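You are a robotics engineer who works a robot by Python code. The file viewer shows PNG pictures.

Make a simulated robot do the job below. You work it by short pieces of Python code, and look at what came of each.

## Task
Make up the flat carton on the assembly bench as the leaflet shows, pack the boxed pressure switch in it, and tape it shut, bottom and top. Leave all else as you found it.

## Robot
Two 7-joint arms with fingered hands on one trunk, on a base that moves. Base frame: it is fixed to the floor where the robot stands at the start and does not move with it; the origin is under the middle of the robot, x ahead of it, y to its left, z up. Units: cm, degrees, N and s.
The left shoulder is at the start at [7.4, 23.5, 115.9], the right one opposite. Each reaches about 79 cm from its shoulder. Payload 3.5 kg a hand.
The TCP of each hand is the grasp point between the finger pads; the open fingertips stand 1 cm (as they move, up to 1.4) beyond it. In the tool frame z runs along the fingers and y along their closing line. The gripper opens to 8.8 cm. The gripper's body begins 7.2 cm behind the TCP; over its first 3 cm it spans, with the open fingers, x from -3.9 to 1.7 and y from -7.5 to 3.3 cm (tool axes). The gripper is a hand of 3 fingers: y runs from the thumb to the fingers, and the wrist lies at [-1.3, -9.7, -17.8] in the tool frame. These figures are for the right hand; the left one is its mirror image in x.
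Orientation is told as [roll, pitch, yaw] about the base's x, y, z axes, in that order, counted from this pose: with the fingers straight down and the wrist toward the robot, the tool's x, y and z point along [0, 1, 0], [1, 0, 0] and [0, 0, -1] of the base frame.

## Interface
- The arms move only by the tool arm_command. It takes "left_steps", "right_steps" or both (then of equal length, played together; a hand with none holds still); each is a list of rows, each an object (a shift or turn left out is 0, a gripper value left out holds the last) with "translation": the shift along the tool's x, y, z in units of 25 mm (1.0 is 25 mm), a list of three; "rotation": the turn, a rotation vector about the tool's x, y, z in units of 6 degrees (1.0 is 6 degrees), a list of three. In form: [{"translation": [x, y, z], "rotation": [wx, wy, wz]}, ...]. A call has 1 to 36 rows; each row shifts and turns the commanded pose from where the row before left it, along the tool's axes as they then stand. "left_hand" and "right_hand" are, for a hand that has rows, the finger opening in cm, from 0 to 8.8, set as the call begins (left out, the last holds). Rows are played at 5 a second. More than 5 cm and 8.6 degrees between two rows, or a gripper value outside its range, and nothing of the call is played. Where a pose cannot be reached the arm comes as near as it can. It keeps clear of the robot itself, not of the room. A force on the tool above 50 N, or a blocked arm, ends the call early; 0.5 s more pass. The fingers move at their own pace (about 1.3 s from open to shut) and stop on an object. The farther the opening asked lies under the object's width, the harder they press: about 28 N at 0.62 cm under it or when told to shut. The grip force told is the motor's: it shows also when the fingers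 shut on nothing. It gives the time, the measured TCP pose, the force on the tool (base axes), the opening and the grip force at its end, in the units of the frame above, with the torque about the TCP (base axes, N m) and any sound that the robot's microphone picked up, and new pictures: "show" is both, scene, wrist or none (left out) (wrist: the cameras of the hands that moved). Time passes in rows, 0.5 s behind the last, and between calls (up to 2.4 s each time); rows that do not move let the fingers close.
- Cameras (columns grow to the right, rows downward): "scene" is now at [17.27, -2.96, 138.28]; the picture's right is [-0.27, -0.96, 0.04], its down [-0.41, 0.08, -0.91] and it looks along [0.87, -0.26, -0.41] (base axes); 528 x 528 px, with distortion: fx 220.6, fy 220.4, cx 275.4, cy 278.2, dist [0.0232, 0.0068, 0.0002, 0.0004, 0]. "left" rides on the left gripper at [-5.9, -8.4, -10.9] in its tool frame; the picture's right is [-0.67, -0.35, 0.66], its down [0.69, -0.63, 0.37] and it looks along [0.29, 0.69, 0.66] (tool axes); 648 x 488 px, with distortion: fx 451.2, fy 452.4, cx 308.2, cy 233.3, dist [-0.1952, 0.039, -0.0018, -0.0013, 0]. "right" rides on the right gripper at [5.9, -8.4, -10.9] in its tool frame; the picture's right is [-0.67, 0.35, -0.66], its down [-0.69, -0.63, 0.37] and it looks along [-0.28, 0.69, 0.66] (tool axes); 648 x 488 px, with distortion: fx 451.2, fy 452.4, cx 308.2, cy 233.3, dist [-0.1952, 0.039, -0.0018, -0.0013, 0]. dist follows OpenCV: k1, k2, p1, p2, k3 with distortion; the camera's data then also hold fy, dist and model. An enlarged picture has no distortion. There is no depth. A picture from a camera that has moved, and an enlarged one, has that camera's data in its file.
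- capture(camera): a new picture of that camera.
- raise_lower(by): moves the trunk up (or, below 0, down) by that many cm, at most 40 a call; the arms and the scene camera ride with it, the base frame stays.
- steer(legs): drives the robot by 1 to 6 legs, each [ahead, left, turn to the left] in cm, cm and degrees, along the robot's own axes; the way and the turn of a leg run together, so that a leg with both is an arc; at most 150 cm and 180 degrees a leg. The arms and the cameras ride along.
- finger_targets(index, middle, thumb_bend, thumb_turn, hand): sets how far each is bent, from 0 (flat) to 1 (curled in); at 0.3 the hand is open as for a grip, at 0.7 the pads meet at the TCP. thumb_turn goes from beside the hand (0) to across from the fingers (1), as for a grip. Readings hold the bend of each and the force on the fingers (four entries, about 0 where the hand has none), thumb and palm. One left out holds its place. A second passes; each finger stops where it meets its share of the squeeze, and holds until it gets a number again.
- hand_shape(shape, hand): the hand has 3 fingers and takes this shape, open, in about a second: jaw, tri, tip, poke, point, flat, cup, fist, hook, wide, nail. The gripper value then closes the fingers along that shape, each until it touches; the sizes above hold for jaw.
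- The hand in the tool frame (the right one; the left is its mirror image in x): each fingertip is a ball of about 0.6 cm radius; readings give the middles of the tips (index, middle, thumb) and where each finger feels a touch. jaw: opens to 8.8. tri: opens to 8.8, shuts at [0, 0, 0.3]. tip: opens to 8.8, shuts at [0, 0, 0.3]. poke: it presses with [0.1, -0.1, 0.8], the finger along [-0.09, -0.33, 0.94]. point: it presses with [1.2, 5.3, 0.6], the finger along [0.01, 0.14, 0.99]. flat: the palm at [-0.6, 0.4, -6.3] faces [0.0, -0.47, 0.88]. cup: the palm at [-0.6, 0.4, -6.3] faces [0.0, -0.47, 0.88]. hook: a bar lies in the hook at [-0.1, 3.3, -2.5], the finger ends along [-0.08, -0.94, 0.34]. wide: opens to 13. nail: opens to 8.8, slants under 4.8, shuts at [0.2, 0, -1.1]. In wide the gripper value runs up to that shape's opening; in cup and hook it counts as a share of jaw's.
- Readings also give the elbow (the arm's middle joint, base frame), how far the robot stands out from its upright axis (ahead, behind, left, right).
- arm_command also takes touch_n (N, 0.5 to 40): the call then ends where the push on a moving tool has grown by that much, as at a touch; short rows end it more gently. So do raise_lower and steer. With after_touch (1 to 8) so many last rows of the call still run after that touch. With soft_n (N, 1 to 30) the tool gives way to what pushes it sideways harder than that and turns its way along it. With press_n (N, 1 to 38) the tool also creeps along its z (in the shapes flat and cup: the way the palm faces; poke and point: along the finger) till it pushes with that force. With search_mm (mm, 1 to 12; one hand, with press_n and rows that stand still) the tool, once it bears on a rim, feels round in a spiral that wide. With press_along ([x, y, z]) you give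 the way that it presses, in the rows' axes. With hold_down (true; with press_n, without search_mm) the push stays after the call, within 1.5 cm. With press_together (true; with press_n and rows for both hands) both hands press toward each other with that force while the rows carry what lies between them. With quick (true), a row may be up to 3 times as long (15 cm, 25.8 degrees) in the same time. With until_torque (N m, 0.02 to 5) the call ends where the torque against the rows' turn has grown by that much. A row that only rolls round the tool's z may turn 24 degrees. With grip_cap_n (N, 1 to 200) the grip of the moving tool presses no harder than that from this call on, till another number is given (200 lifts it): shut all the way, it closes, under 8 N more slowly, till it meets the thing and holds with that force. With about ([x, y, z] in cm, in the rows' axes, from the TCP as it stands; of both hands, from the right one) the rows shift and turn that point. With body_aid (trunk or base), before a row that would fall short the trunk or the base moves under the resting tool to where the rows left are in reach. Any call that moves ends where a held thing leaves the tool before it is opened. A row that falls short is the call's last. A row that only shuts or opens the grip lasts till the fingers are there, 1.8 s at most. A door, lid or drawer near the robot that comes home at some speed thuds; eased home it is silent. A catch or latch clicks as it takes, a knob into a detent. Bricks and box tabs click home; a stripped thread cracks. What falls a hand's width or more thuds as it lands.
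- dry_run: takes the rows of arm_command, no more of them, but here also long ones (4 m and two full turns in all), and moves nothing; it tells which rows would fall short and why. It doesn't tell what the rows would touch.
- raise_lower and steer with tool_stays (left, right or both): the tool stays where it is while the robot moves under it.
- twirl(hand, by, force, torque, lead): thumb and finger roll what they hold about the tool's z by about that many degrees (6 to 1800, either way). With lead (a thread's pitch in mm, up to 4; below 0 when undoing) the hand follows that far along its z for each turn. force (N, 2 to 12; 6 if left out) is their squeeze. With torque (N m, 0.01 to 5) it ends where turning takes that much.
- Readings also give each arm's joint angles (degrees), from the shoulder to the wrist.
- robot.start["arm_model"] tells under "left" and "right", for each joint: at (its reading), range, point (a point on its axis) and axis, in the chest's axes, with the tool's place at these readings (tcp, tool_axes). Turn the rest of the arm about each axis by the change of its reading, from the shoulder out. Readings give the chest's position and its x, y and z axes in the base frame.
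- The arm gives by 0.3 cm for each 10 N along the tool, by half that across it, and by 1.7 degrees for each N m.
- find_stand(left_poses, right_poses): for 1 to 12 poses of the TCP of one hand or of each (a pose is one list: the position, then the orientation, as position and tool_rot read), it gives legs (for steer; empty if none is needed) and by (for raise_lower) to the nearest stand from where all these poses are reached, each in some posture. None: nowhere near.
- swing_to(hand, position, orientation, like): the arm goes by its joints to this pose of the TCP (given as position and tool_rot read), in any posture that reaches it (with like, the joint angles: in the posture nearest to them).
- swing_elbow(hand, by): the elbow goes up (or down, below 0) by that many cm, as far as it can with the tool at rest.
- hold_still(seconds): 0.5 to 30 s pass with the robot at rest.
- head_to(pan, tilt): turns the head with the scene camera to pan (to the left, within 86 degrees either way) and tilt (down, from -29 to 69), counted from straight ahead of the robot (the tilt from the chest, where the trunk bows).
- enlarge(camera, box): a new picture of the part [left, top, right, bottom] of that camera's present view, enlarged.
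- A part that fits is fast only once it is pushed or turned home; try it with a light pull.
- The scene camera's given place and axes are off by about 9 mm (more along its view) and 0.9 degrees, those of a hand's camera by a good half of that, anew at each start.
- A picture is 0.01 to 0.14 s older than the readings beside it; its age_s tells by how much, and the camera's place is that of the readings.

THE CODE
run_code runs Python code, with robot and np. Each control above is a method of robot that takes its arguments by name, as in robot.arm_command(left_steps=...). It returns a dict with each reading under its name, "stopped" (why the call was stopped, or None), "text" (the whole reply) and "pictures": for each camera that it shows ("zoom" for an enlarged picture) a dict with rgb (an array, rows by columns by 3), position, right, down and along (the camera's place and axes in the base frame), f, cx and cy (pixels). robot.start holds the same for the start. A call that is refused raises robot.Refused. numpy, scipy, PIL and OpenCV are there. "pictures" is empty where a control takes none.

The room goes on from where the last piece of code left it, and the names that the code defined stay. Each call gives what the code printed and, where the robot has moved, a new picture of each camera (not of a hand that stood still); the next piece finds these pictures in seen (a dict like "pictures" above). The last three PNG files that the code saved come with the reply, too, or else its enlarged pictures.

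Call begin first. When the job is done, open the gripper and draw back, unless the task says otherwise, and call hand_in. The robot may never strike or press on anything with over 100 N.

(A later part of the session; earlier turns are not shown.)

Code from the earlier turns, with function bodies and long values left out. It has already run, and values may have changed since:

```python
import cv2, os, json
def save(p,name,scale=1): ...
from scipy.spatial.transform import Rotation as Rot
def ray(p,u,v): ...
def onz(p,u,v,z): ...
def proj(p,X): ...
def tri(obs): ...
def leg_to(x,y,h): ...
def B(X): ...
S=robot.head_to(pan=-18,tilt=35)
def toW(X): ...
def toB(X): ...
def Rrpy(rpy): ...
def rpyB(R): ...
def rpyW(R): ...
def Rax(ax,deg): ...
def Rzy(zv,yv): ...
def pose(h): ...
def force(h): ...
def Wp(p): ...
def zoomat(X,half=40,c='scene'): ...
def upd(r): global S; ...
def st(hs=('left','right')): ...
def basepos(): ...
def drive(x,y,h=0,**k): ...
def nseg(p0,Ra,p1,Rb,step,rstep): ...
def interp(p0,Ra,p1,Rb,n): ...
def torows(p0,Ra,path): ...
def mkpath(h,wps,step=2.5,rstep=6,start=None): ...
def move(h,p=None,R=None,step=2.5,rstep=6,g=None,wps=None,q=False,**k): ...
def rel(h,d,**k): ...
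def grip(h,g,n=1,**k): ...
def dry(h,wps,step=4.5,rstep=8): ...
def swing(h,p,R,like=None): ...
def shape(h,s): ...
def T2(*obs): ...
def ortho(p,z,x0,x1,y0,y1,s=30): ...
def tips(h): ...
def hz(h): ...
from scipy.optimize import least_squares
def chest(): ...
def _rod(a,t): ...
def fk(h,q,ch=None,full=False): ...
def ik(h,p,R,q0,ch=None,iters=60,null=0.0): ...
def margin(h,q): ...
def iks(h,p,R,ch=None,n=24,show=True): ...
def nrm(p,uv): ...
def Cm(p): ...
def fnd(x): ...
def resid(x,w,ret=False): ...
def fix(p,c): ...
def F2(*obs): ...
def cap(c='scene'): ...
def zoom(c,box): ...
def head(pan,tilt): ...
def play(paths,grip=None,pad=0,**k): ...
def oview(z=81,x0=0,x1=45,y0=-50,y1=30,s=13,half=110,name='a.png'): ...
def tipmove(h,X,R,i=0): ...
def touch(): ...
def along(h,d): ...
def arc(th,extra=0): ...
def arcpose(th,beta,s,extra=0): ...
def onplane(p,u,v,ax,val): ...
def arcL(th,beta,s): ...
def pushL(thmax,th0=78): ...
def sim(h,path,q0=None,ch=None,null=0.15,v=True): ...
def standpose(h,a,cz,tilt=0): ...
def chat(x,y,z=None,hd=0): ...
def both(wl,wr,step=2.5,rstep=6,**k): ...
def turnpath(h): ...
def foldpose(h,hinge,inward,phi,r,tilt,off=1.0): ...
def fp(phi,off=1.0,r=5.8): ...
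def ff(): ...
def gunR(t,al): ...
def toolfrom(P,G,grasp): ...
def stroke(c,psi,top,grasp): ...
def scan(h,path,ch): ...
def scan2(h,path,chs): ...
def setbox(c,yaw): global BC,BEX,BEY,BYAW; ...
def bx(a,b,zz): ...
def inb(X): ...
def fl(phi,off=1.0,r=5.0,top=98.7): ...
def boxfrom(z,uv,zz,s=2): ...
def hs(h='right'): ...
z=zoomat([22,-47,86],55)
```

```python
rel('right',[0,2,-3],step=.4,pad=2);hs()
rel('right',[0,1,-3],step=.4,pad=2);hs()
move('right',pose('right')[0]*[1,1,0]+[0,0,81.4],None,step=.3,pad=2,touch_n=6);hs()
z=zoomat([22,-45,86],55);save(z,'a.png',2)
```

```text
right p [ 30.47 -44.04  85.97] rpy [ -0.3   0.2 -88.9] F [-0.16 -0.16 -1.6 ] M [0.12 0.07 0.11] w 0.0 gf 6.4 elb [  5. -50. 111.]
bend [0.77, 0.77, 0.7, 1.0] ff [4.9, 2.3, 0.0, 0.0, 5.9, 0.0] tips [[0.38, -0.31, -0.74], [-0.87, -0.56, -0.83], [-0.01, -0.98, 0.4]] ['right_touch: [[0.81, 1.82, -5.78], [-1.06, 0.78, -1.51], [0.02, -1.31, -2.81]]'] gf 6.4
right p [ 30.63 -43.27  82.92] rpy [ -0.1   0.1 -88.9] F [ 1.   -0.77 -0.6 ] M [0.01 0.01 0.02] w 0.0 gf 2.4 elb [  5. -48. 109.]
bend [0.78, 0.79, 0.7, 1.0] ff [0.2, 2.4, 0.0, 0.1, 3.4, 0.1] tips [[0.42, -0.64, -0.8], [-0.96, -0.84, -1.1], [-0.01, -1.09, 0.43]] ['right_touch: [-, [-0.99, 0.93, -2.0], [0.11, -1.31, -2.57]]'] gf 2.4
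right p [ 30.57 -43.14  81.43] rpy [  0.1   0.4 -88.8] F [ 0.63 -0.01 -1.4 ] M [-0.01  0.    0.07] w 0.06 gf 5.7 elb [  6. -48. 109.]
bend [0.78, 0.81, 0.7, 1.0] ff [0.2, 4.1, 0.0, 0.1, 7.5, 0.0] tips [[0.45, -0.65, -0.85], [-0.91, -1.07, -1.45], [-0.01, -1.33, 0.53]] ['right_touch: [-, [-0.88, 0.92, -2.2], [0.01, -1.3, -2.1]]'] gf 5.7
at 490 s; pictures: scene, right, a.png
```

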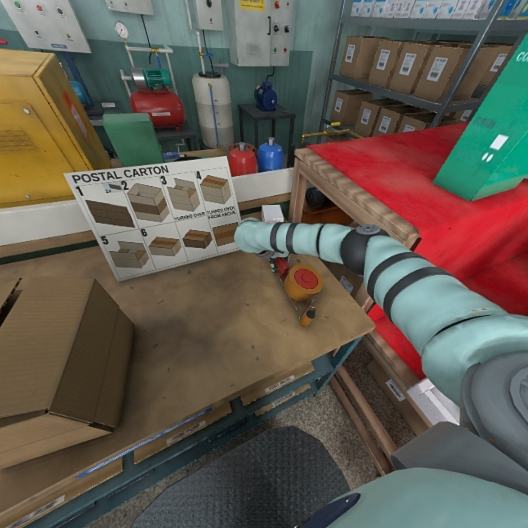

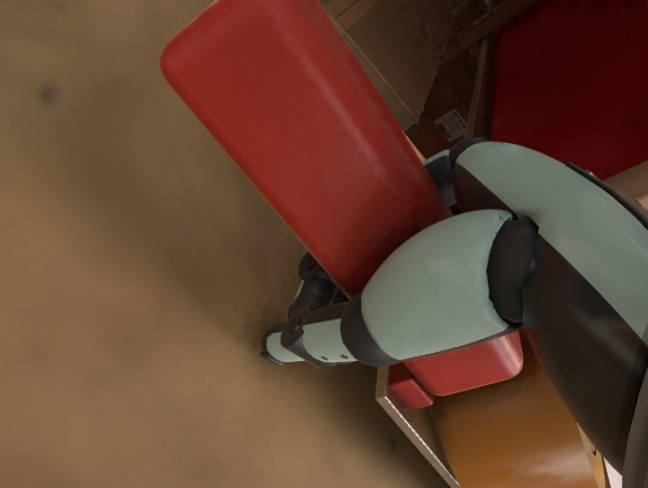

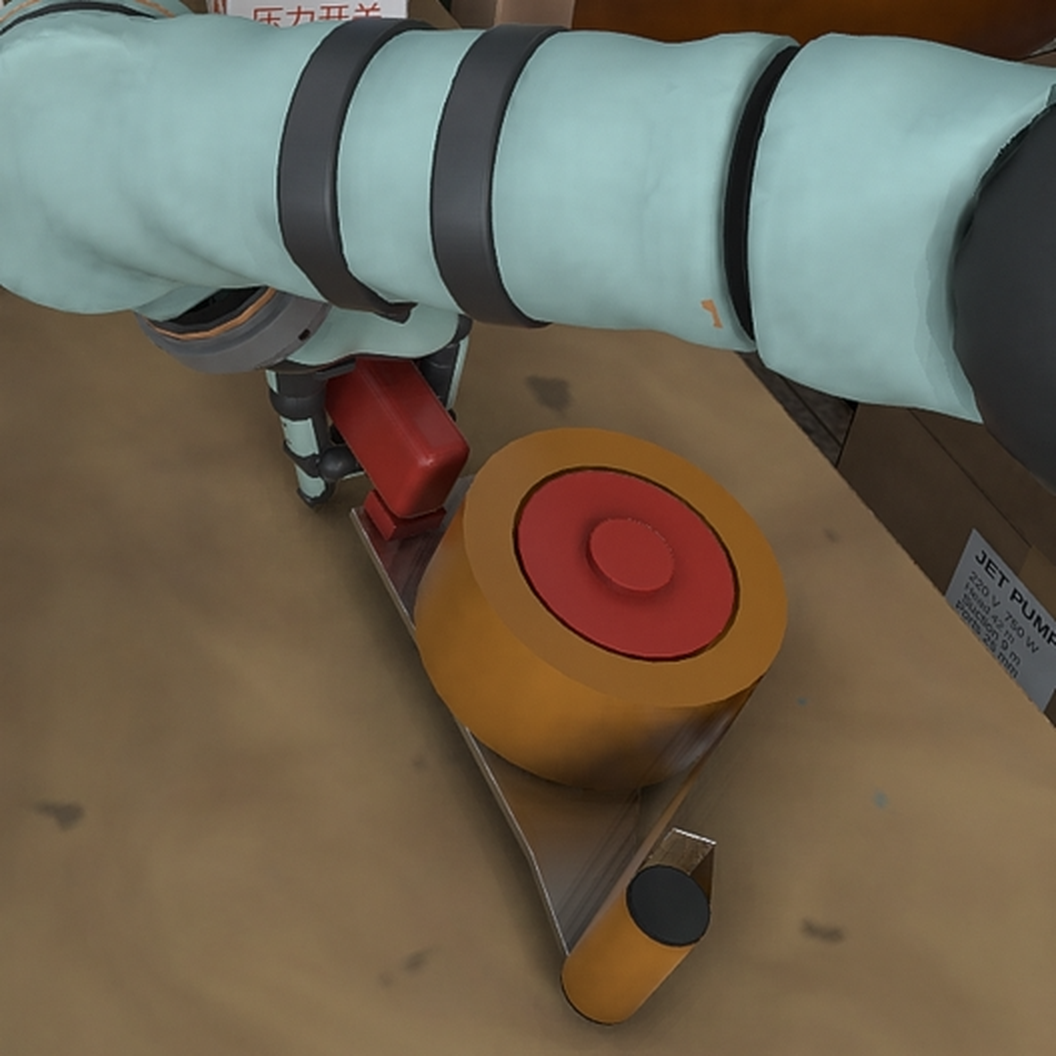

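```python
upd(robot.finger_targets(hand='right',index=1,middle=1));hs();st('right')
upd(robot.finger_targets(hand='right',thumb_bend=1));hs();st('right')
upd(robot.finger_targets(hand='right',index=1,middle=1,thumb_bend=1));hs();st('right')
z=zoomat([22,-45,86],55);save(z,'a.png',2)
```

```text
bend [0.78, 0.82, 0.32, 1.0] ff [0.7, 6.7, 0.1, 0.0, 10.6, 0.0] tips [[0.48, -0.67, -0.99], [-0.79, -1.15, -1.67], [0.09, -1.35, 0.54]] ['right_touch: [[0.61, 1.02, -2.44], [-0.82, 1.05, -2.32], [0.2, -1.2, -2.19]]'] gf 9.1
right p [ 30.57 -43.16  81.41] rpy [  0.2   0.5 -88.8] F [-0.35 -0.09 -1.5 ] M [ 0.11 -0.04  0.11] w 0.17 gf 9.1 elb [  6. -48. 109.]
bend [0.84, 0.86, 0.37, 1.0] ff [1.0, 4.6, 0.1, 0.0, 0.3, 2.1] tips [[0.3, -1.54, -1.8], [-0.79, -1.5, -2.44], [-0.04, -2.15, 0.53]] ['right_touch: [[0.43, 0.37, -2.77], [-0.94, 0.5, -2.57], -]'] gf 3.8
right p [ 30.56 -43.16  81.42] rpy [  0.1   0.4 -88.9] F [ 0.92  0.21 -1.9 ] M [-0.02 -0.1  -0.01] w 0.84 gf 3.8 elb [  6. -48. 109.]
bend [0.82, 0.88, 0.67, 1.0] ff [0.0, 18.6, 0.0, 0.0, 0.1, 9.3] tips [[0.37, -0.82, -1.9], [-0.93, -1.35, -2.88], [0.31, -0.28, -0.25]] ['right_touch: [-, [-0.73, -1.54, -2.99], -]'] gf 13.8
right p [ 30.55 -43.11  81.39] rpy [ -0.1   0.6 -89. ] F [ 0.58  1.39 -1.5 ] M [-0.03 -0.14 -0.08] w 0.17 gf 13.8 elb [  5. -48. 109.]
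at 493 s; pictures: scene, a.png
```

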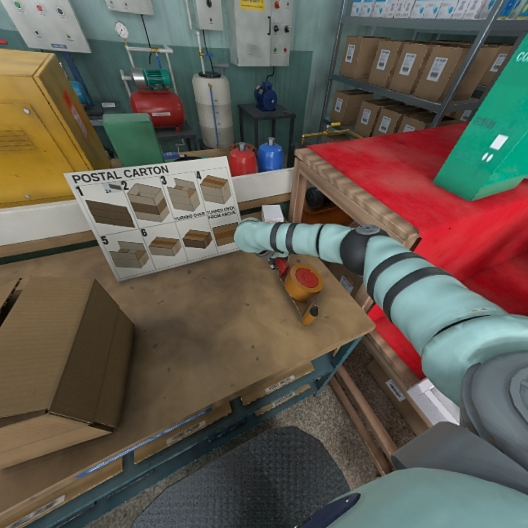

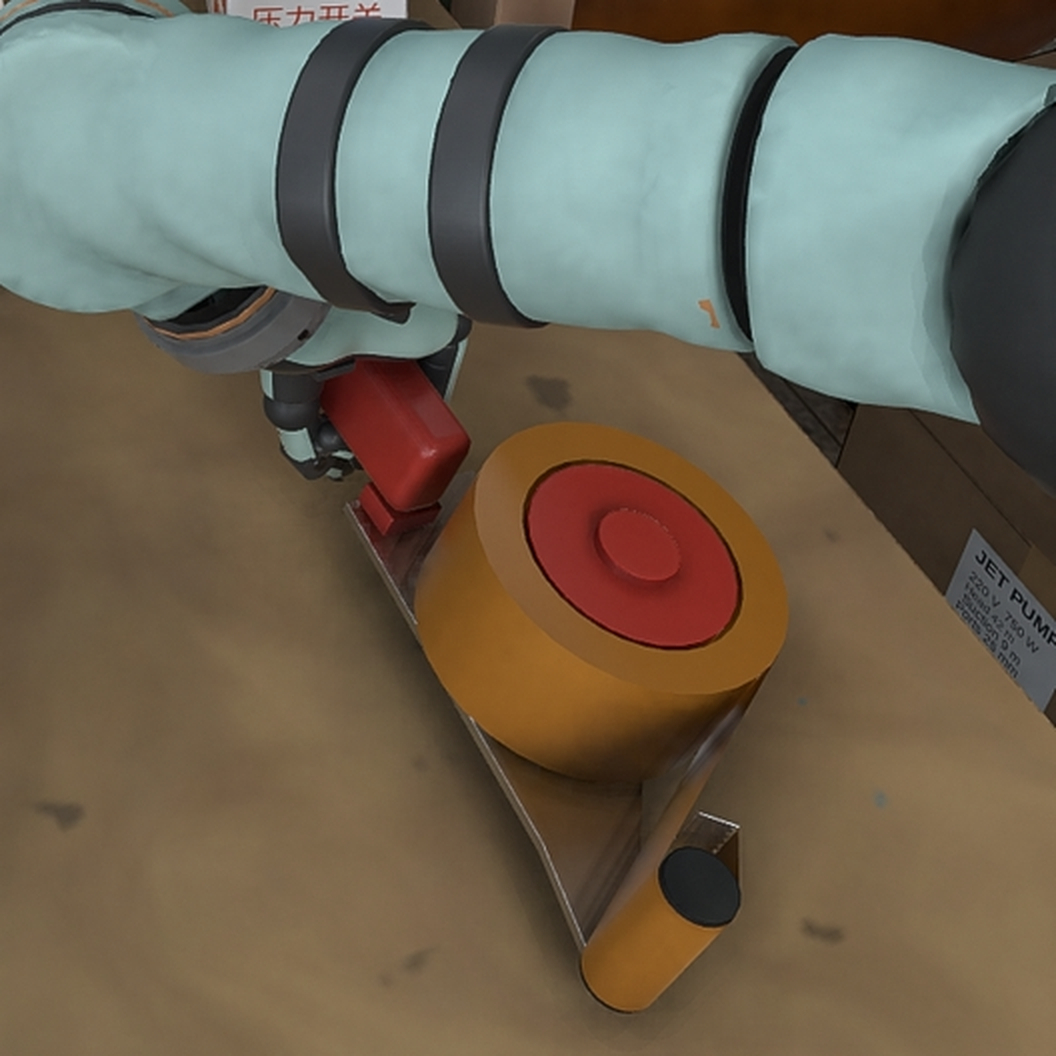

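```python
a=zoom('right',[150,100,600,440]);save(a,'a.png',1.5)
z=zoomat([29,-43,84],22);save(z,'b.png',1.5)
```

```text
at 493 s; pictures: a.png, b.png
```

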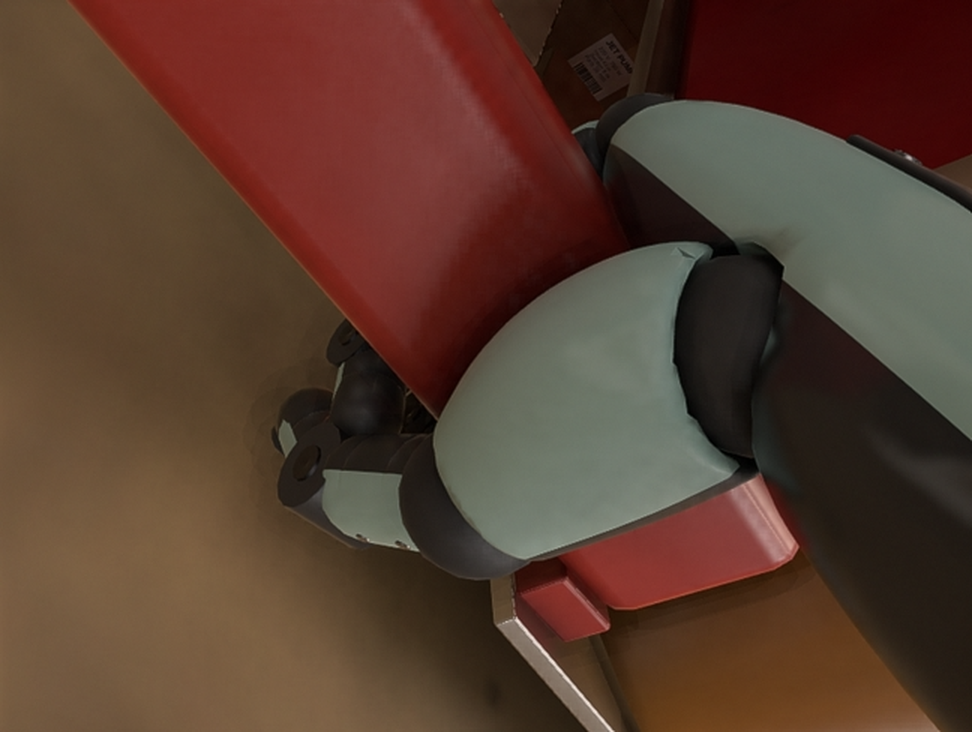

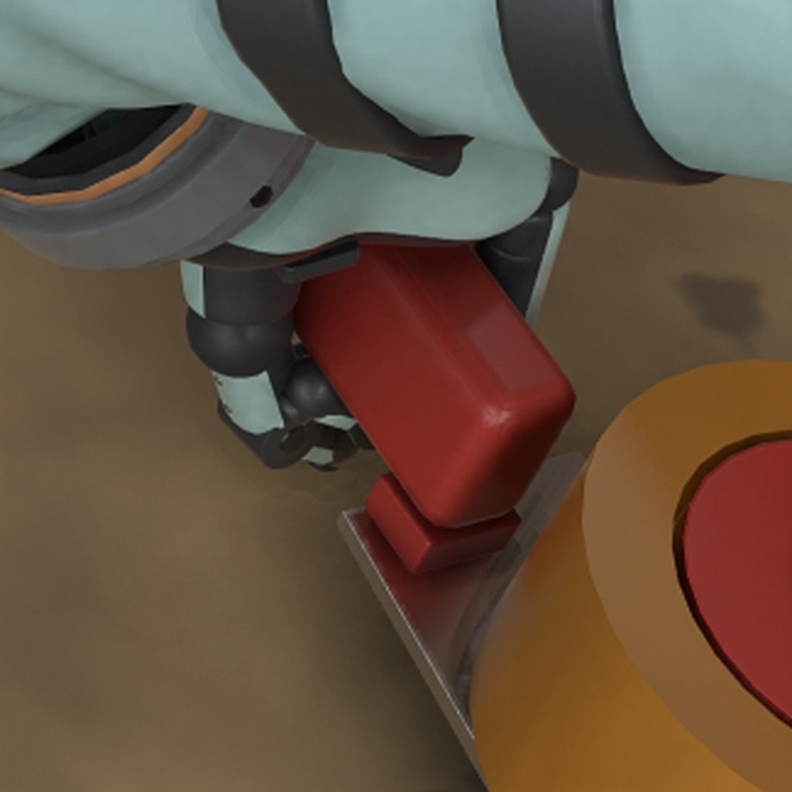

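```python
upd(robot.finger_targets(hand='right',thumb_bend=0.35));hs()
upd(robot.finger_targets(hand='right',index=1,middle=1));hs()
upd(robot.finger_targets(hand='right',index=1,middle=1));hs();st('right')
a=zoom('right',[150,100,600,440]);save(a,'a.png',1.5)
z=zoomat([27,-43,84],35);save(z,'b.png',1.5)
```

```text
bend [0.85, 0.89, 0.33, 1.0] ff [0.0, 10.2, 0.0, 0.0, 0.0, 8.5] tips [[0.3, -1.42, -2.26], [-0.84, -1.5, -3.04], [-0.41, -4.35, 0.34]] ['right_touch: [-, [-0.95, -1.37, -3.4], -]'] gf 9.0
bend [0.9, 0.9, 0.33, 1.0] ff [11.2, 10.4, 0.0, 0.1, 0.1, 19.6] tips [[0.25, -1.32, -3.36], [-0.78, -1.53, -3.21], [-0.41, -4.35, 0.34]] ['right_touch: [[0.19, -1.2, -3.59], [-0.82, -1.41, -3.52], -]'] gf 20.6
bend [0.9, 0.9, 0.37, 1.0] ff [11.6, 11.6, 0.0, 0.0, 0.1, 22.1] tips [[0.4, -1.28, -3.31], [-0.78, -1.53, -3.21], [-0.66, -4.39, 0.18]] ['right_touch: [[0.31, -1.12, -3.58], [-0.89, -1.34, -3.57], -]'] gf 22.9
right p [ 30.54 -43.14  81.41] rpy [ -0.1   0.5 -89. ] F [-0.38  0.45 -2.2 ] M [-0.05 -0.12 -0.01] w 3.27 gf 22.9 elb [  5. -48. 109.]
at 497 s; pictures: scene, right, a.png, b.png
```

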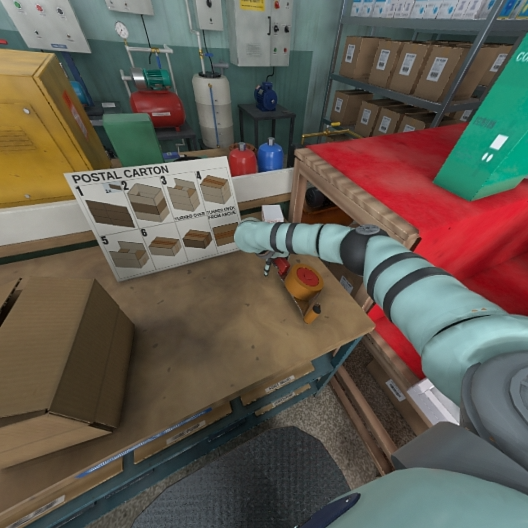

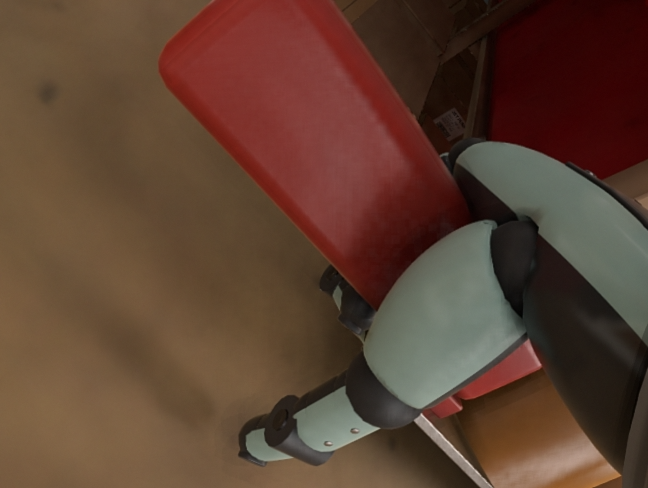

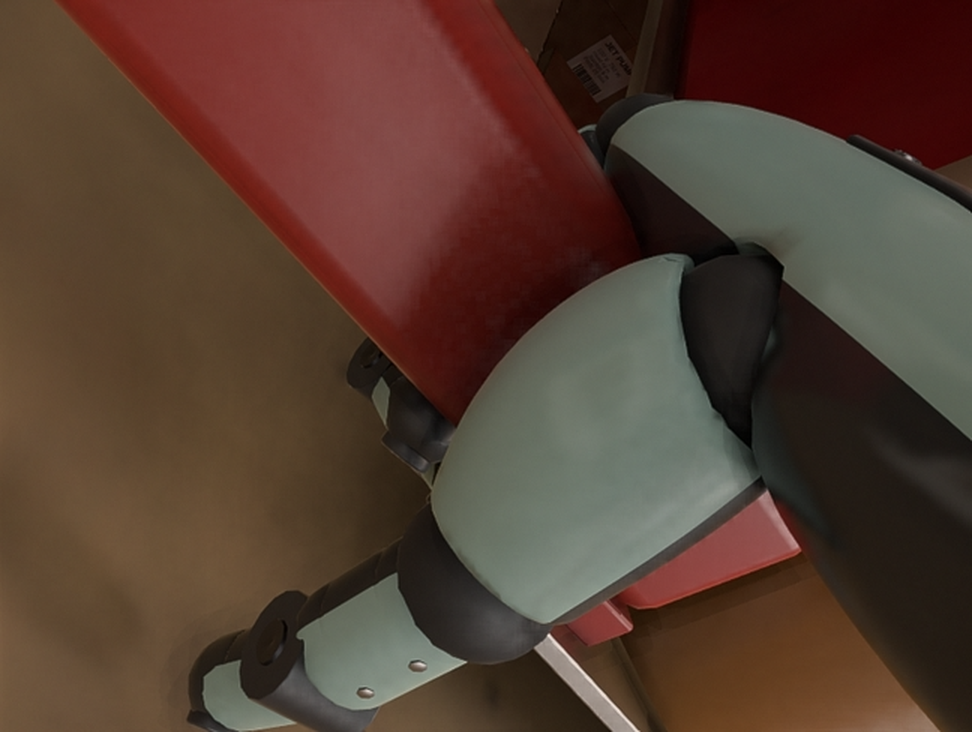

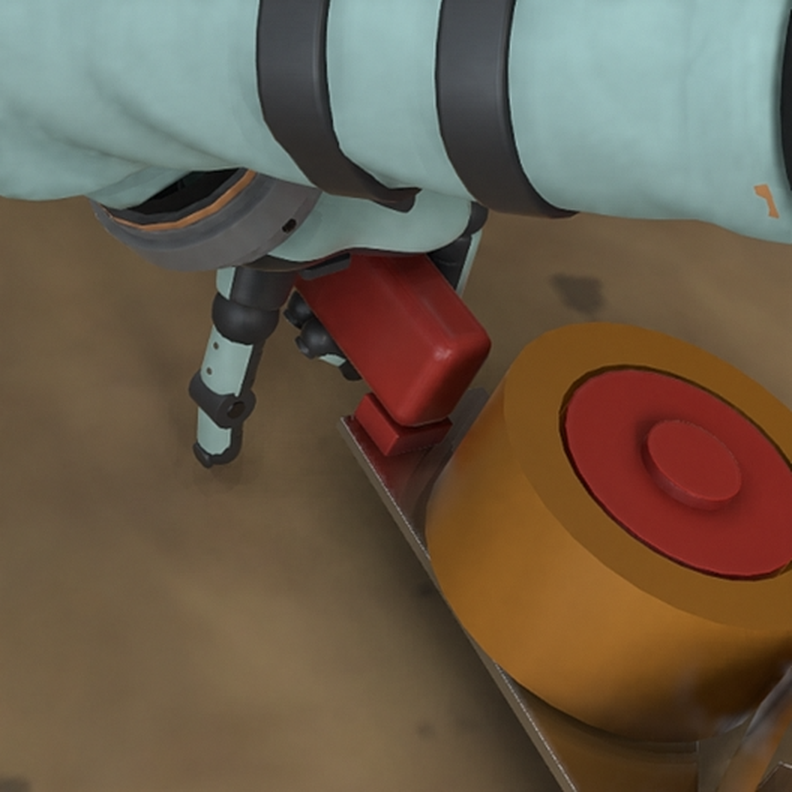

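```python
rel('right',[0,0,.6],q=True)
upd(robot.finger_targets(hand='right',thumb_turn=0.6));hs()
upd(robot.finger_targets(hand='right',thumb_bend=1));hs()
upd(robot.hold_still(seconds=1));hs();st('right')
a=zoom('right',[150,100,600,440]);save(a,'a.png',1.5)
z=zoomat([27,-43,84],35);save(z,'b.png',1.5)
```

```text
bend [0.91, 0.9, 0.33, 0.75] ff [11.8, 12.7, 0.1, 0.0, 0.1, 22.4] tips [[0.33, -1.39, -3.42], [-0.81, -1.51, -3.36], [3.4, -4.59, -0.27]] ['right_touch: [[0.34, -1.27, -3.69], [-0.87, -1.42, -3.61], -]'] gf 23.7
bend [0.91, 0.9, 0.87, 0.7] ff [9.3, 10.8, 0.0, 0.0, 49.5, 58.6] tips [[0.38, -1.19, -3.47], [-0.75, -1.44, -3.34], [3.0, 1.01, -1.76]] ['right_touch: [[0.36, -1.1, -3.73], [-0.9, -1.21, -3.65], [2.12, -1.78, -4.22]]'] gf 63.8
bend [0.91, 0.9, 0.9, 0.74] ff [9.9, 10.7, 0.0, 0.0, 49.7, 56.6] tips [[0.38, -1.19, -3.47], [-0.82, -1.3, -3.32], [2.6, 1.21, -1.85]] ['right_touch: [[0.3, -1.09, -3.74], [-0.96, -1.18, -3.54], [1.88, -1.84, -4.23]]'] gf 63.0
right p [ 30.54 -43.07  81.96] rpy [ -0.1   0.5 -88.9] F [ 0.64  0.94 -1.9 ] M [-0.08 -0.1   0.02] w 2.08 gf 63.0 elb [  6. -48. 109.]
at 500 s; pictures: scene, right, a.png, b.png
```

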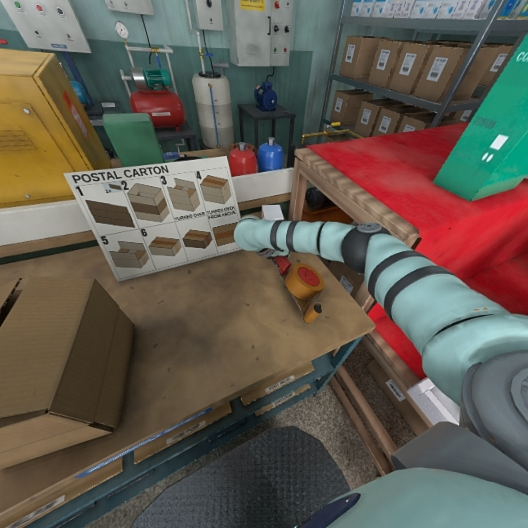

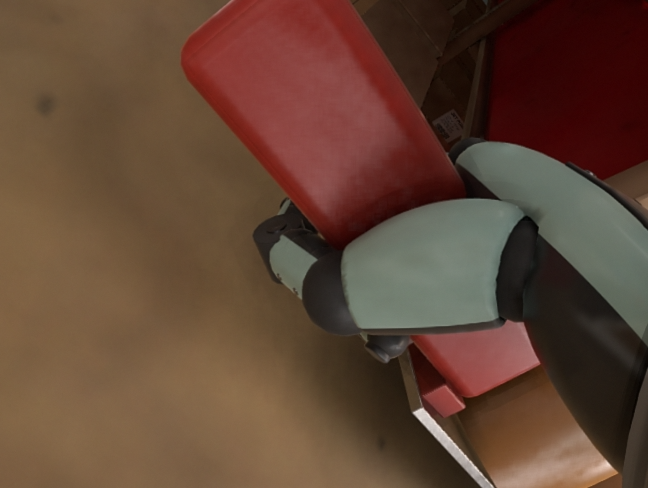

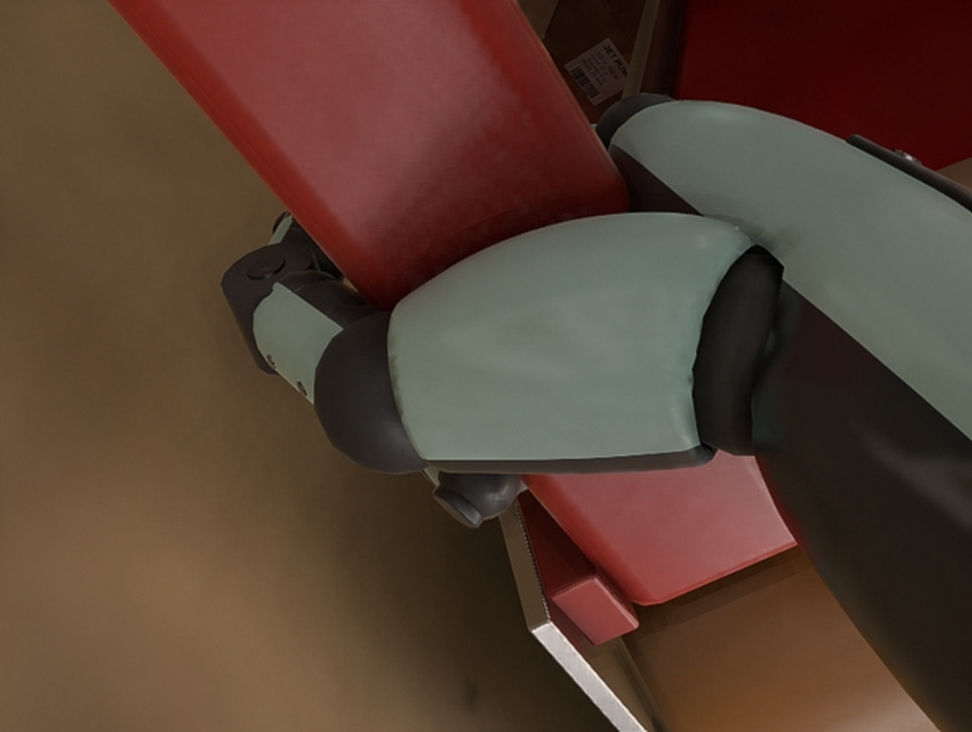

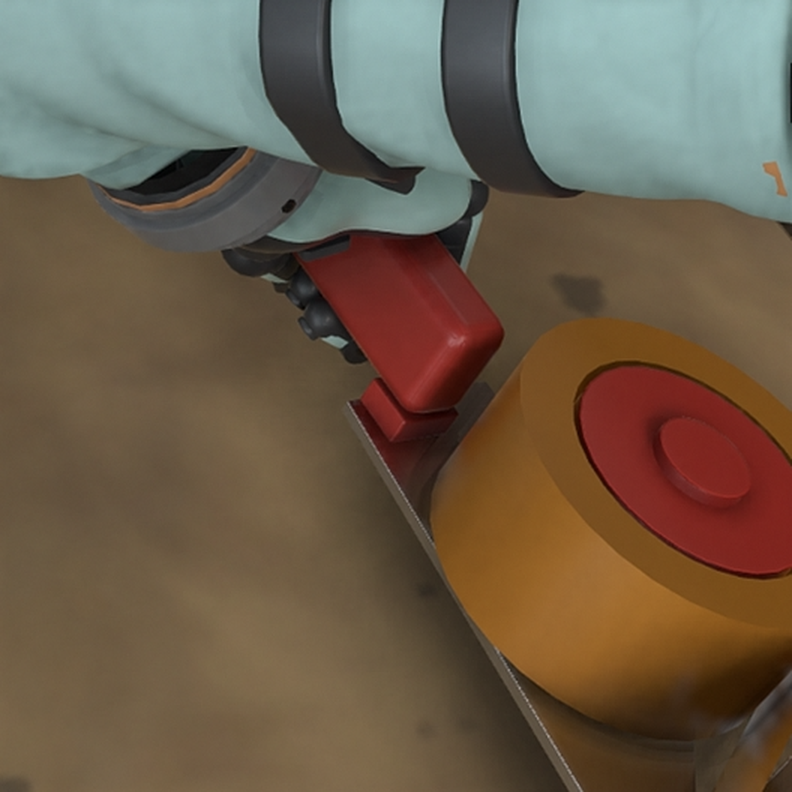

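```python
a0=cap('right')
for i in range(2):
    rel('right',[0,0,2.5],step=.4,pad=5);hs()
a1=cap('right')
z=zoomat([22,-44,88],55);save(z,'b.png',2)
save(np.hstack([a0['rgb'],a1['rgb']]),'a.png')
```

```text
right p [ 30.64 -43.22  84.48] rpy [  0.    0.3 -89. ] F [-0.12  0.57 -4.7 ] M [ 0.15 -0.37  0.  ] w 2.1 gf 64.3 elb [  6. -49. 110.]
bend [0.91, 0.9, 0.91, 0.74] ff [12.4, 14.7, 0.0, 0.0, 47.1, 54.1] tips [[0.38, -1.19, -3.47], [-0.82, -1.3, -3.32], [2.56, 1.14, -2.03]] ['right_touch: [[0.32, -1.16, -3.69], [-0.86, 0.58, -2.79], [1.76, -1.68, -4.18]]'] gf 64.3
right p [ 30.56 -43.04  87.03] rpy [ -0.4   0.5 -88.9] F [-0.48 -0.15 -3.8 ] M [ 0.12 -0.38  0.  ] w 2.1 gf 64.3 elb [  6. -49. 113.]
bend [0.91, 0.9, 0.91, 0.74] ff [12.9, 14.9, 0.0, 0.1, 46.7, 53.9] tips [[0.38, -1.19, -3.47], [-0.82, -1.3, -3.32], [2.64, 1.36, -1.93]] ['right_touch: [[0.26, -0.98, -3.71], [-0.91, 0.64, -2.85], [1.83, -1.69, -4.22]]'] gf 64.3
at 505 s; pictures: scene, right, b.png, a.png
```

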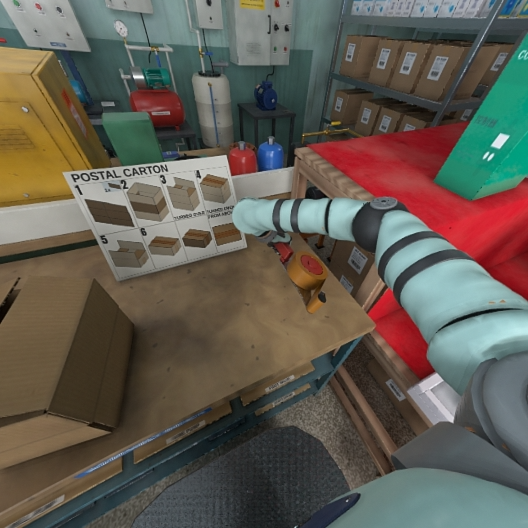

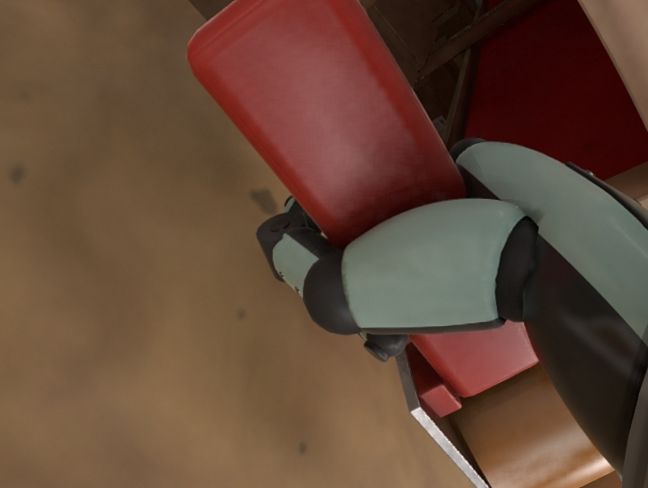

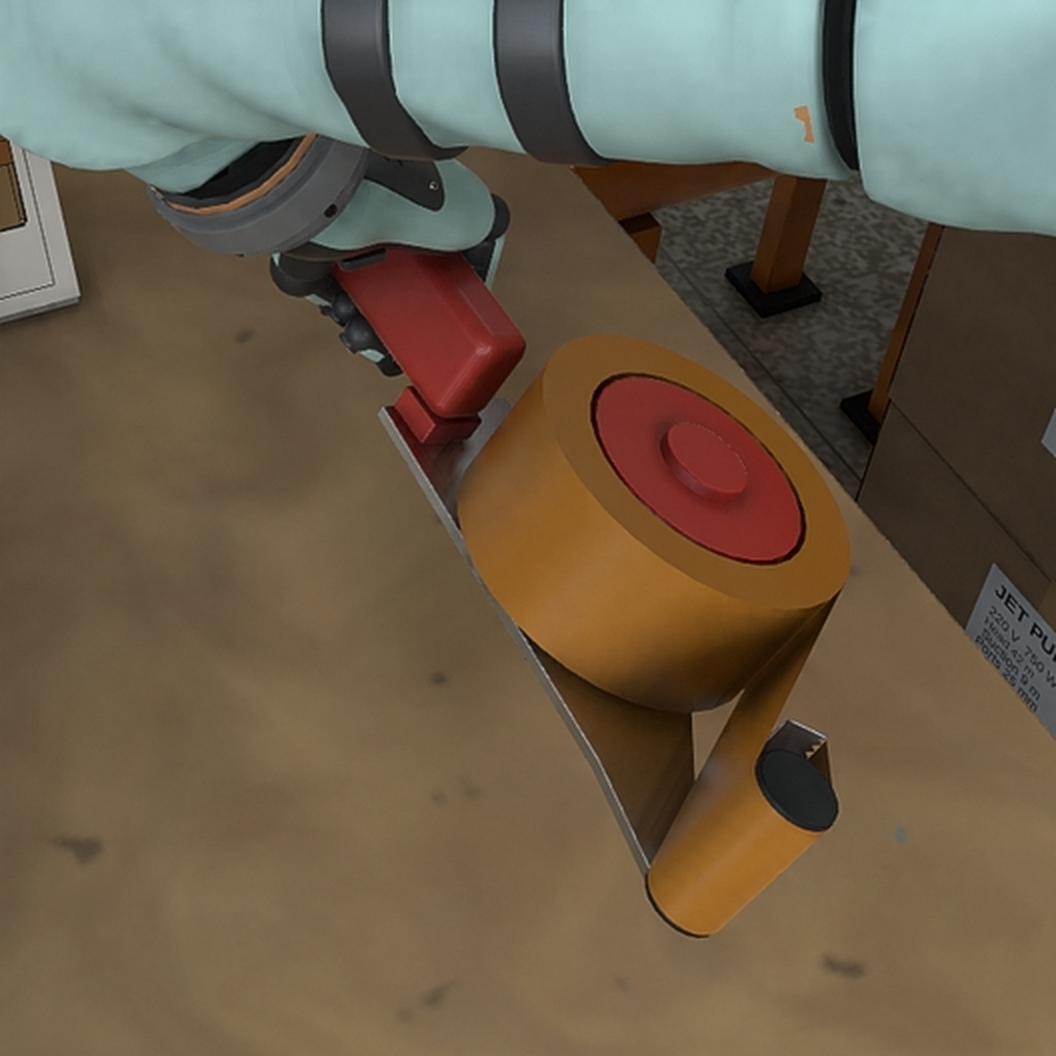

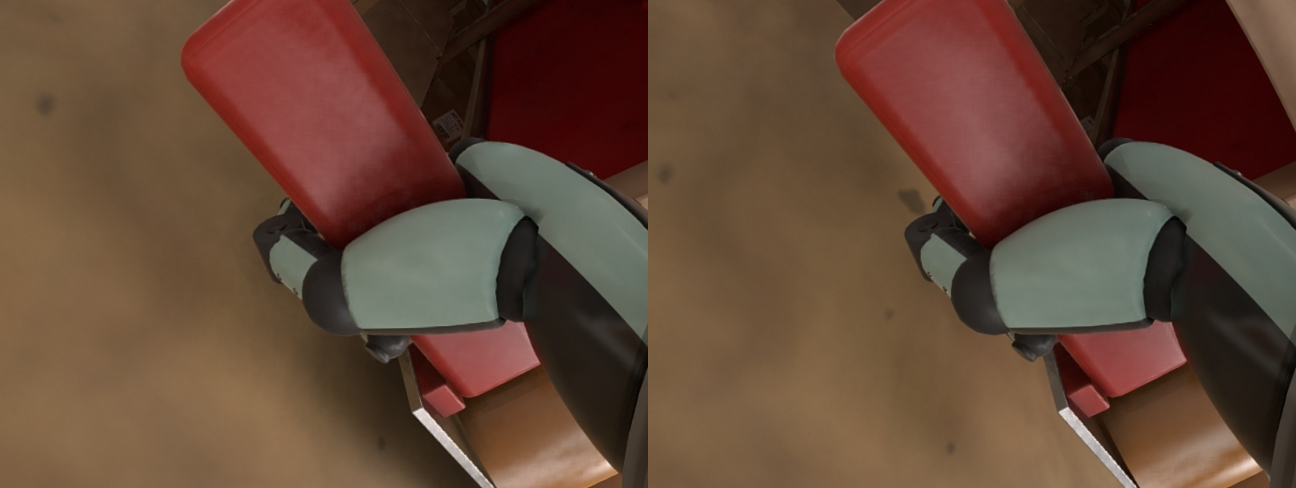

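```python
GP=dict(roller=[0,0,2.65],hub=[10.71,-5.74,2.84],btip=[1.18,-2.60,2.56],broot=[1.98,-1.64,2.6],plate=[18.09,-1.40,-2.64],rollerb=[0,0,-2.65])
def circ(c,r,n=40): 
    a=np.linspace(0,2*np.pi,n);return np.array(c)+r*np.stack([np.cos(a),np.sin(a),0*a],1)
WIRE=[circ([0,0,2.65],1.2),circ([0,0,-2.65],1.2),circ([10.71,-5.74,2.4],5.35),circ([10.71,-5.74,-2.4],5.35),circ([10.71,-5.74,2.84],1.35),np.array([GP['broot'],GP['btip'],[1.18,-2.6,-2.56]]),
      np.array([[16.5,-1.45,1.7],[29.3,-1.25,1.7],[29.3,-3.4,1.7],[16.5,-3.65,1.7],[16.5,-1.45,1.7]]),np.array([[16.5,-1.45,-1.7],[29.3,-1.25,-1.7],[29.3,-3.4,-1.7],[16.5,-3.65,-1.7],[16.5,-1.45,-1.7]]),np.array([GP['plate'],[5.3,-.2,-2.64],[1.2,.7,-2.64]])]
def gunW(ps=None):
    p,R=ps or pose('right');return p+R@GT[0],R@GT[1]
def drawgun(pic,ps=None,s=2):
    p,R=gunW(ps);im=cv2.resize(pic['rgb'],None,fx=s,fy=s,interpolation=cv2.INTER_CUBIC)
    for w_ in WIRE:
        X=p+w_@R.T
        if ((X-pic['position'])@pic['along']).min()>2: cv2.polylines(im,[((proj(pic,X)+.5)*s-.5).round().astype(np.int32)],False,(0,255,0),1)
    return im
def fitgun(obs,prior=0.3):
    # obs: (pic, toolpose, {name:(u,v)}, scale)
    global GT
    t0,Rg0=GT
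    def f(x):
        t=t0+x[:3];Rg=Rg0@Rot.from_rotvec(x[3:]/20).as_matrix();r=[]
        for pic,(p,R),pts,s in obs:
            for k,uv in pts.items(): r+=list(proj(pic,p+R@(t+Rg@np.array(GP[k])))[0]-((np.array(uv)+.5)/s-.5))
        return np.r_[r,x*prior]
    o=least_squares(f,np.zeros(6));x=o.x;GT=(t0+x[:3],Rg0@Rot.from_rotvec(x[3:]/20).as_matrix())
    print('res',o.fun[:-6].round(1),'shift',x[:3],np.degrees(x[3:]/20));print('GT',GT[0],'\n',GT[1])
p,R=pose('right')
Rg=Rax('x',35)@Rax('y',-3);pg=np.array([10.5,-43,88.]);GT=(R.T@(pg-p),R.T@Rg)
fitgun([(z,pose('right'),dict(roller=(797,790),hub=(708,457),btip=(827,738),broot=(790,720),plate=(386,407)),2)],0.05)
print('handle centre at grip, tool frame',GT[0]+GT[1]@[20,-2.45,0])
save(drawgun(z),'a.png');save(drawgun(a1,s=1.5),'b.png')
```

```text
res [ 0.  -0.1 -0.3 -0.1  0.2  0.4 -0.1 -0.2  0.2 -0. ] shift [-1.27  0.04 -1.07] [-10.77  -2.94  10.  ]
GT [-21.33  -0.39  -1.9 ] 
 [[ 0.98 -0.14 -0.13]
 [-0.08 -0.91  0.4 ]
 [-0.18 -0.38 -0.91]]
handle centre at grip, tool frame [-1.36  0.27 -4.52]
at 505 s; pictures: a.png, b.png
```

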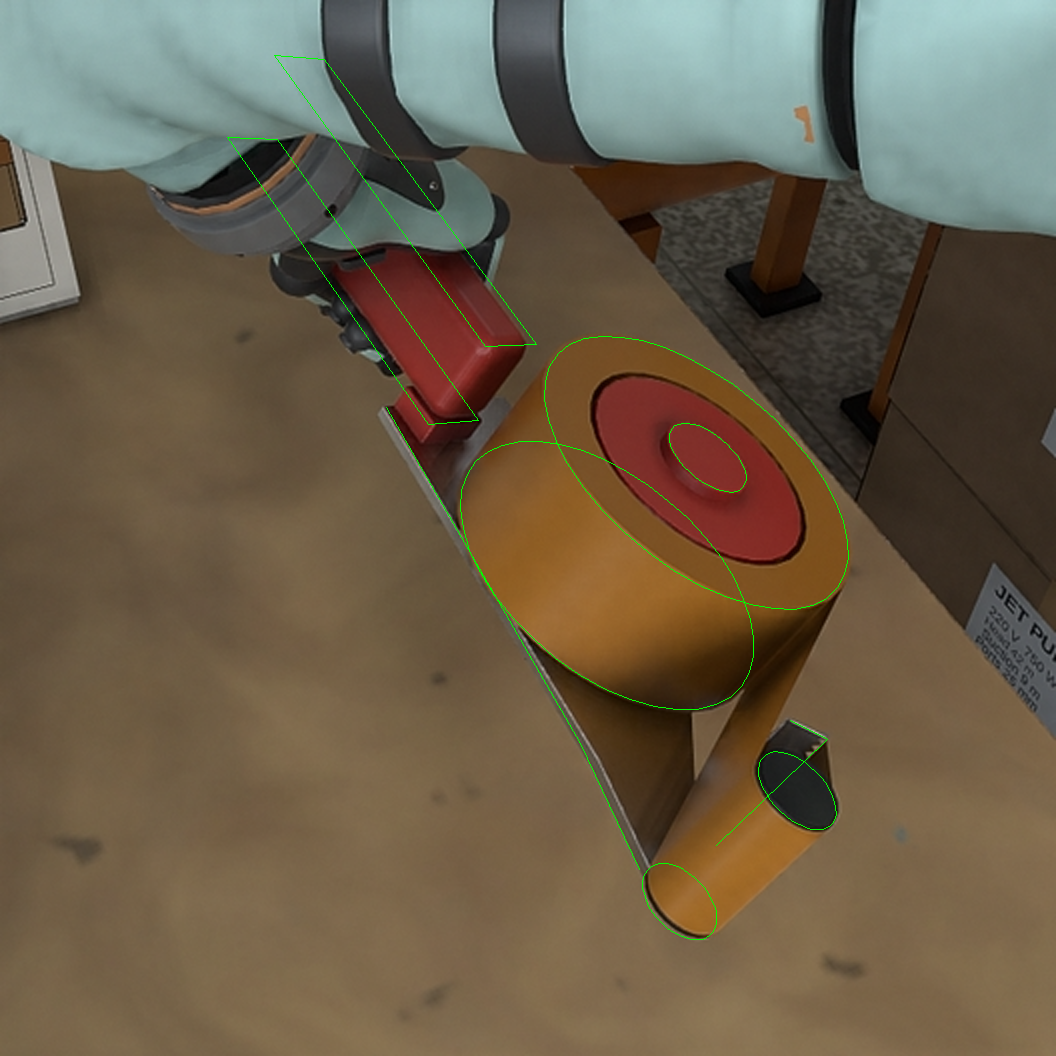

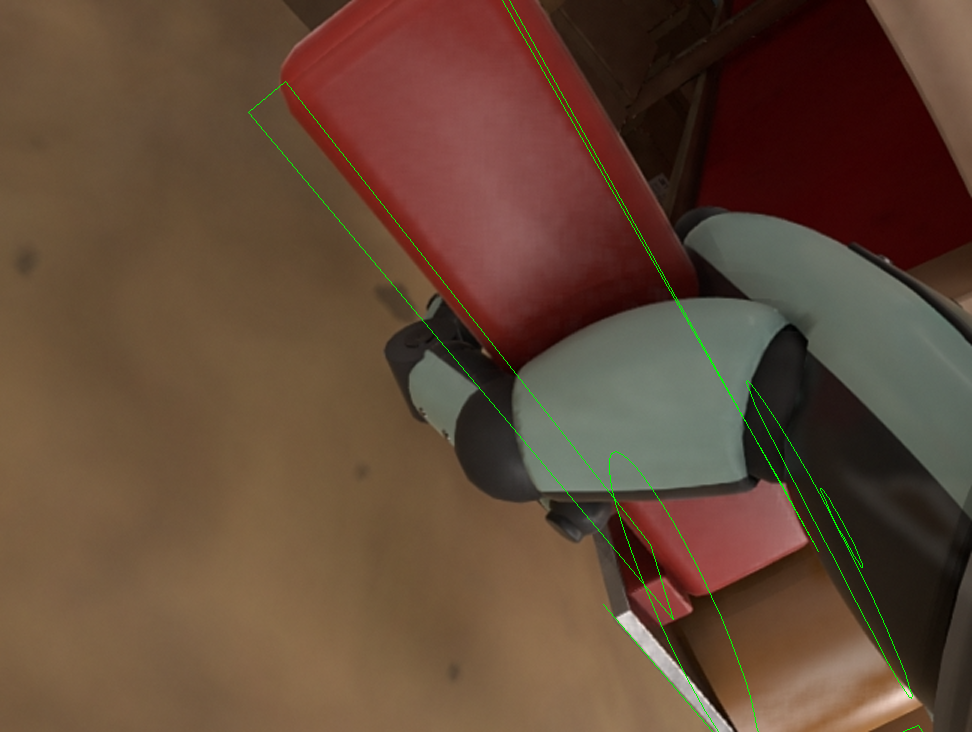

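```python
fitgun([(z,pose('right'),dict(roller=(797,790),hub=(708,457),btip=(827,738),broot=(790,720),plate=(386,407)),2),(a1,pose('right'),dict(plate=(629,611)),1.5)],0.05)
def Gw(al,t=None):
    t=-BEX if t is None else t
    g=gunR(t,al);return np.stack([g[:,0],-g[:,1],g[:,2]],1)
def tool4(P,G):
    R=G@GT[1].T;return np.array(P,float)-R@GT[0],R
def stroke2(top):
    K=[(16,-4.5,-30),(13.3,-2,-30),(13.3,0,-20),(12,1.2,-10),(6,1.2,5),(0,1.2,15),(-6,1.2,30),(-12,1.2,45),(-13.3,0,58),(-13.3,-5,58),(-13.3,-5,30)]
    return [tool4(bx(s,0,top+h),Gw(al)) for s,h,al in K]
p,R=pose('right')
hang=tool4([20,-30,95],Gw(0))
w=[(p+[-3,3,12],R),hang]
o=sim('right',mkpath('right',w));dry('right',w)
qh=o[-1][0]
for b0,b1,cz in [((-33,12),(-52,16),122),((-33,16),(-50,20),122),((-35,16),(-48,20),126),((-36,20),(-46,22),126)]:
    path=stroke2(99.1);chs=[chat(*b0,cz)]*5+[chat(*((np.array(b0)+b1)/2),cz)]+[chat(*b1,cz)]*5
    res=scan2('right',path,chs);print(b0,b1,cz)
    for r_ in res[:3]:
        o=r_[2];print('   err',round(r_[0],1),'margin',round(r_[1]),o[0][0].round(0),o[4][0].round(0),o[-2][0].round(0),'elb',o[0][2][3].round(0),o[-2][2][3].round(0),'wr',o[-2][2][5].round(0))
```

```text
res [-0.5 -0.3  1.4 -0.3  0.4  0.9 -0.1 -0.3  1.  -2.1 -1.   1.2] shift [-0.29 -0.4  -0.6 ] [ 0.67 -0.01 -1.1 ]
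GT [-21.62  -0.79  -2.49] 
 [[ 0.98 -0.13 -0.13]
 [-0.06 -0.91  0.41]
 [-0.17 -0.4  -0.9 ]]
right worst err 4.03 min margin 0 end q [ 39.  21.  -3. 130.  47. -91. 128.] elbow [ -4. -46.  94.]
right hand would fall short: row 8, 9, 10, 11, 12, 13, 14, 15 (row 8: joint 3, 7 at its end (1 is at the shoulder); short by 1.6 cm and 7.0 degrees; another posture of the arm reaches the last pose; with body_aid the robot looks for a place from which the rows are in reach)
right fingertips at the last pose, as now bent (base frame): [[227.0, -62.6, 116.8], [226.8, -62.7, 115.6], [229.9, -61.6, 118.6]]
(-33, 12) (-52, 16) 122
(-33, 16) (-50, 20) 122
(-35, 16) (-48, 20) 126
(-36, 20) (-46, 22) 126
at 505 s; pictures: scene
```

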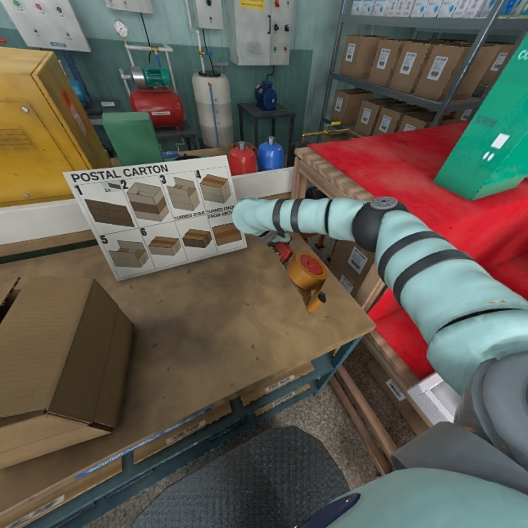

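```python
def wrist(ps): return ps[0]+ps[1]@[-1.3,-9.7,-17.8]
for k in stroke2(99.1): print(k[0],wrist(k))
for b0,b1,cz in [((-28,14),(-52,18),122),((-28,18),(-50,20),122),((-28,22),(-48,22),124)]:
    path=stroke2(99.1);chs=[chat(*b0,cz)]*4+[chat(*((2*np.array(b0)+b1)/3),cz),chat(*((np.array(b0)+2*np.array(b1))/3),cz)]+[chat(*b1,cz)]*5
    res=scan2('right',path,chs);print(b0,b1,cz)
    for r_ in res[:4]:
        o=r_[2];print('   err',round(r_[0],1),'margin',round(r_[1]),o[0][0].round(0),o[4][0].round(0),o[-2][0].round(0),'elb',o[0][2][3].round(0),o[-2][2][3].round(0),'wr',o[-2][2][5].round(0))
print(S['right_joint angles'])
```

```text
[ 47.73  11.27 110.39] [ 33.24   1.21 120.46]
[ 45.06  11.69 112.89] [ 30.57   1.63 122.96]
[ 42.14  12.16 117.12] [ 26.11   2.35 124.82]
[ 37.6   12.89 120.  ] [ 20.47   3.25 125.11]
[ 26.37  14.69 121.39] [  8.45   5.18 122.34]
[ 16.79  16.23 121.52] [ -1.05   6.7  119.65]
[  5.48  18.04 120.51] [-11.34   8.35 114.53]
[ -5.39  19.78 118.13] [-20.17   9.76 108.45]
[-10.34  20.57 113.87] [-22.64  10.16 101.51]
[-10.34  20.57 108.87] [-22.64  10.16  96.51]
[ -1.73  19.19 114.31] [-18.55   9.5  108.33]
(-28, 14) (-52, 18) 122
   err 0.0 margin 11 [ 77.  29. -40.  65.  65. -63. 138.] [ 45.   3. -11. 108.  12. -58. 109.] [  2.  -1. -29. 110. -10.  28.  48.] elb [  8. -15. 116.] [-47.  -4.  91.] wr [-23.  10.  97.]
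   err 0.0 margin 11 [ 69.  13. -10.  64.  50. -78. 126.] [ 45.   2. -11. 108.  12. -58. 109.] [  2.  -1. -29. 110. -10.  28.  48.] elb [  7.  -9. 111.] [-47.  -4.  91.] wr [-23.  10.  97.]
   err 0.0 margin 11 [ 70.  -2.  15.  64.  34. -84. 113.] [ 45.   2. -11. 108.  12. -58. 109.] [  2.  -1. -29. 110. -10.  28.  48.] elb [  5.  -3. 110.] [-47.  -4.  91.] wr [-23.  10.  97.]
   err 24.5 margin 0 [ 100.   40.  -91.   65. -113.   34.  -48.] [ 153.    1. -147.  114. -164.   75.   77.] [ 134.  -23. -147.  109. -164.  153.   39.] elb [  8. -16. 128.] [-27.  19. 129.] wr [-25.  18. 101.]
(-28, 18) (-50, 20) 122
   err 0.0 margin 14 [ 68.  20. -12.  67.  56. -77. 125.] [ 42.   4.  -9. 113.  17. -60. 107.] [ -2.   3. -30. 115.  -9.  28.  48.] elb [  7.  -8. 111.] [-47.  -4.  91.] wr [-23.  10.  97.]
   err 0.0 margin 14 [ 68.   1.  18.  67.  37. -87. 109.] [ 42.   4.  -9. 113.  17. -60. 107.] [ -2.   3. -30. 115.  -9.  28.  48.] elb [  5.  -0. 109.] [-47.  -4.  91.] wr [-23.  10.  97.]
   err 23.8 margin 0 [  98.   46.  -89.   68. -111.   34.  -54.] [ 151.   12. -147.  121. -164.   83.   65.] [ 134.  -23. -147.  113. -164.  157.   41.] elb [  7. -15. 127.] [-25.  21. 129.] wr [-24.  19. 101.]
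(-28, 22) (-48, 22) 124
   err 0.0 margin 13 [ 63.  12.   7.  68.  49. -83. 112.] [ 36.   6.  -8. 118.  21. -58. 103.] [ -5.   8. -31. 116.  -5.  33.  43.] elb [  5.  -2. 110.] [-47.  -4.  94.] wr [-23.  10.  97.]
   err 0.0 margin 13 [ 64.  27. -17.  68.  62. -72. 123.] [ 36.   6.  -8. 118.  20. -58. 104.] [ -5.   8. -31. 116.  -5.  33.  43.] elb [  6.  -8. 112.] [-47.  -4.  94.] wr [-23.  10.  97.]
   err 35.1 margin 0 [  94.   50.  -88.   69. -108.   31.  -58.] [ 118.   60. -117.  135. -164.   88.    4.] [ 128.  -23. -147.  113. -164.  162.   41.] elb [  7. -13. 128.] [-22.  23. 129.] wr [-24.  20. 101.]
[81.2, 43.7, -82.4, 67.8, 103.8, -121.2, 172.8]
at 505 s; pictures: none, as the robot has not moved
```

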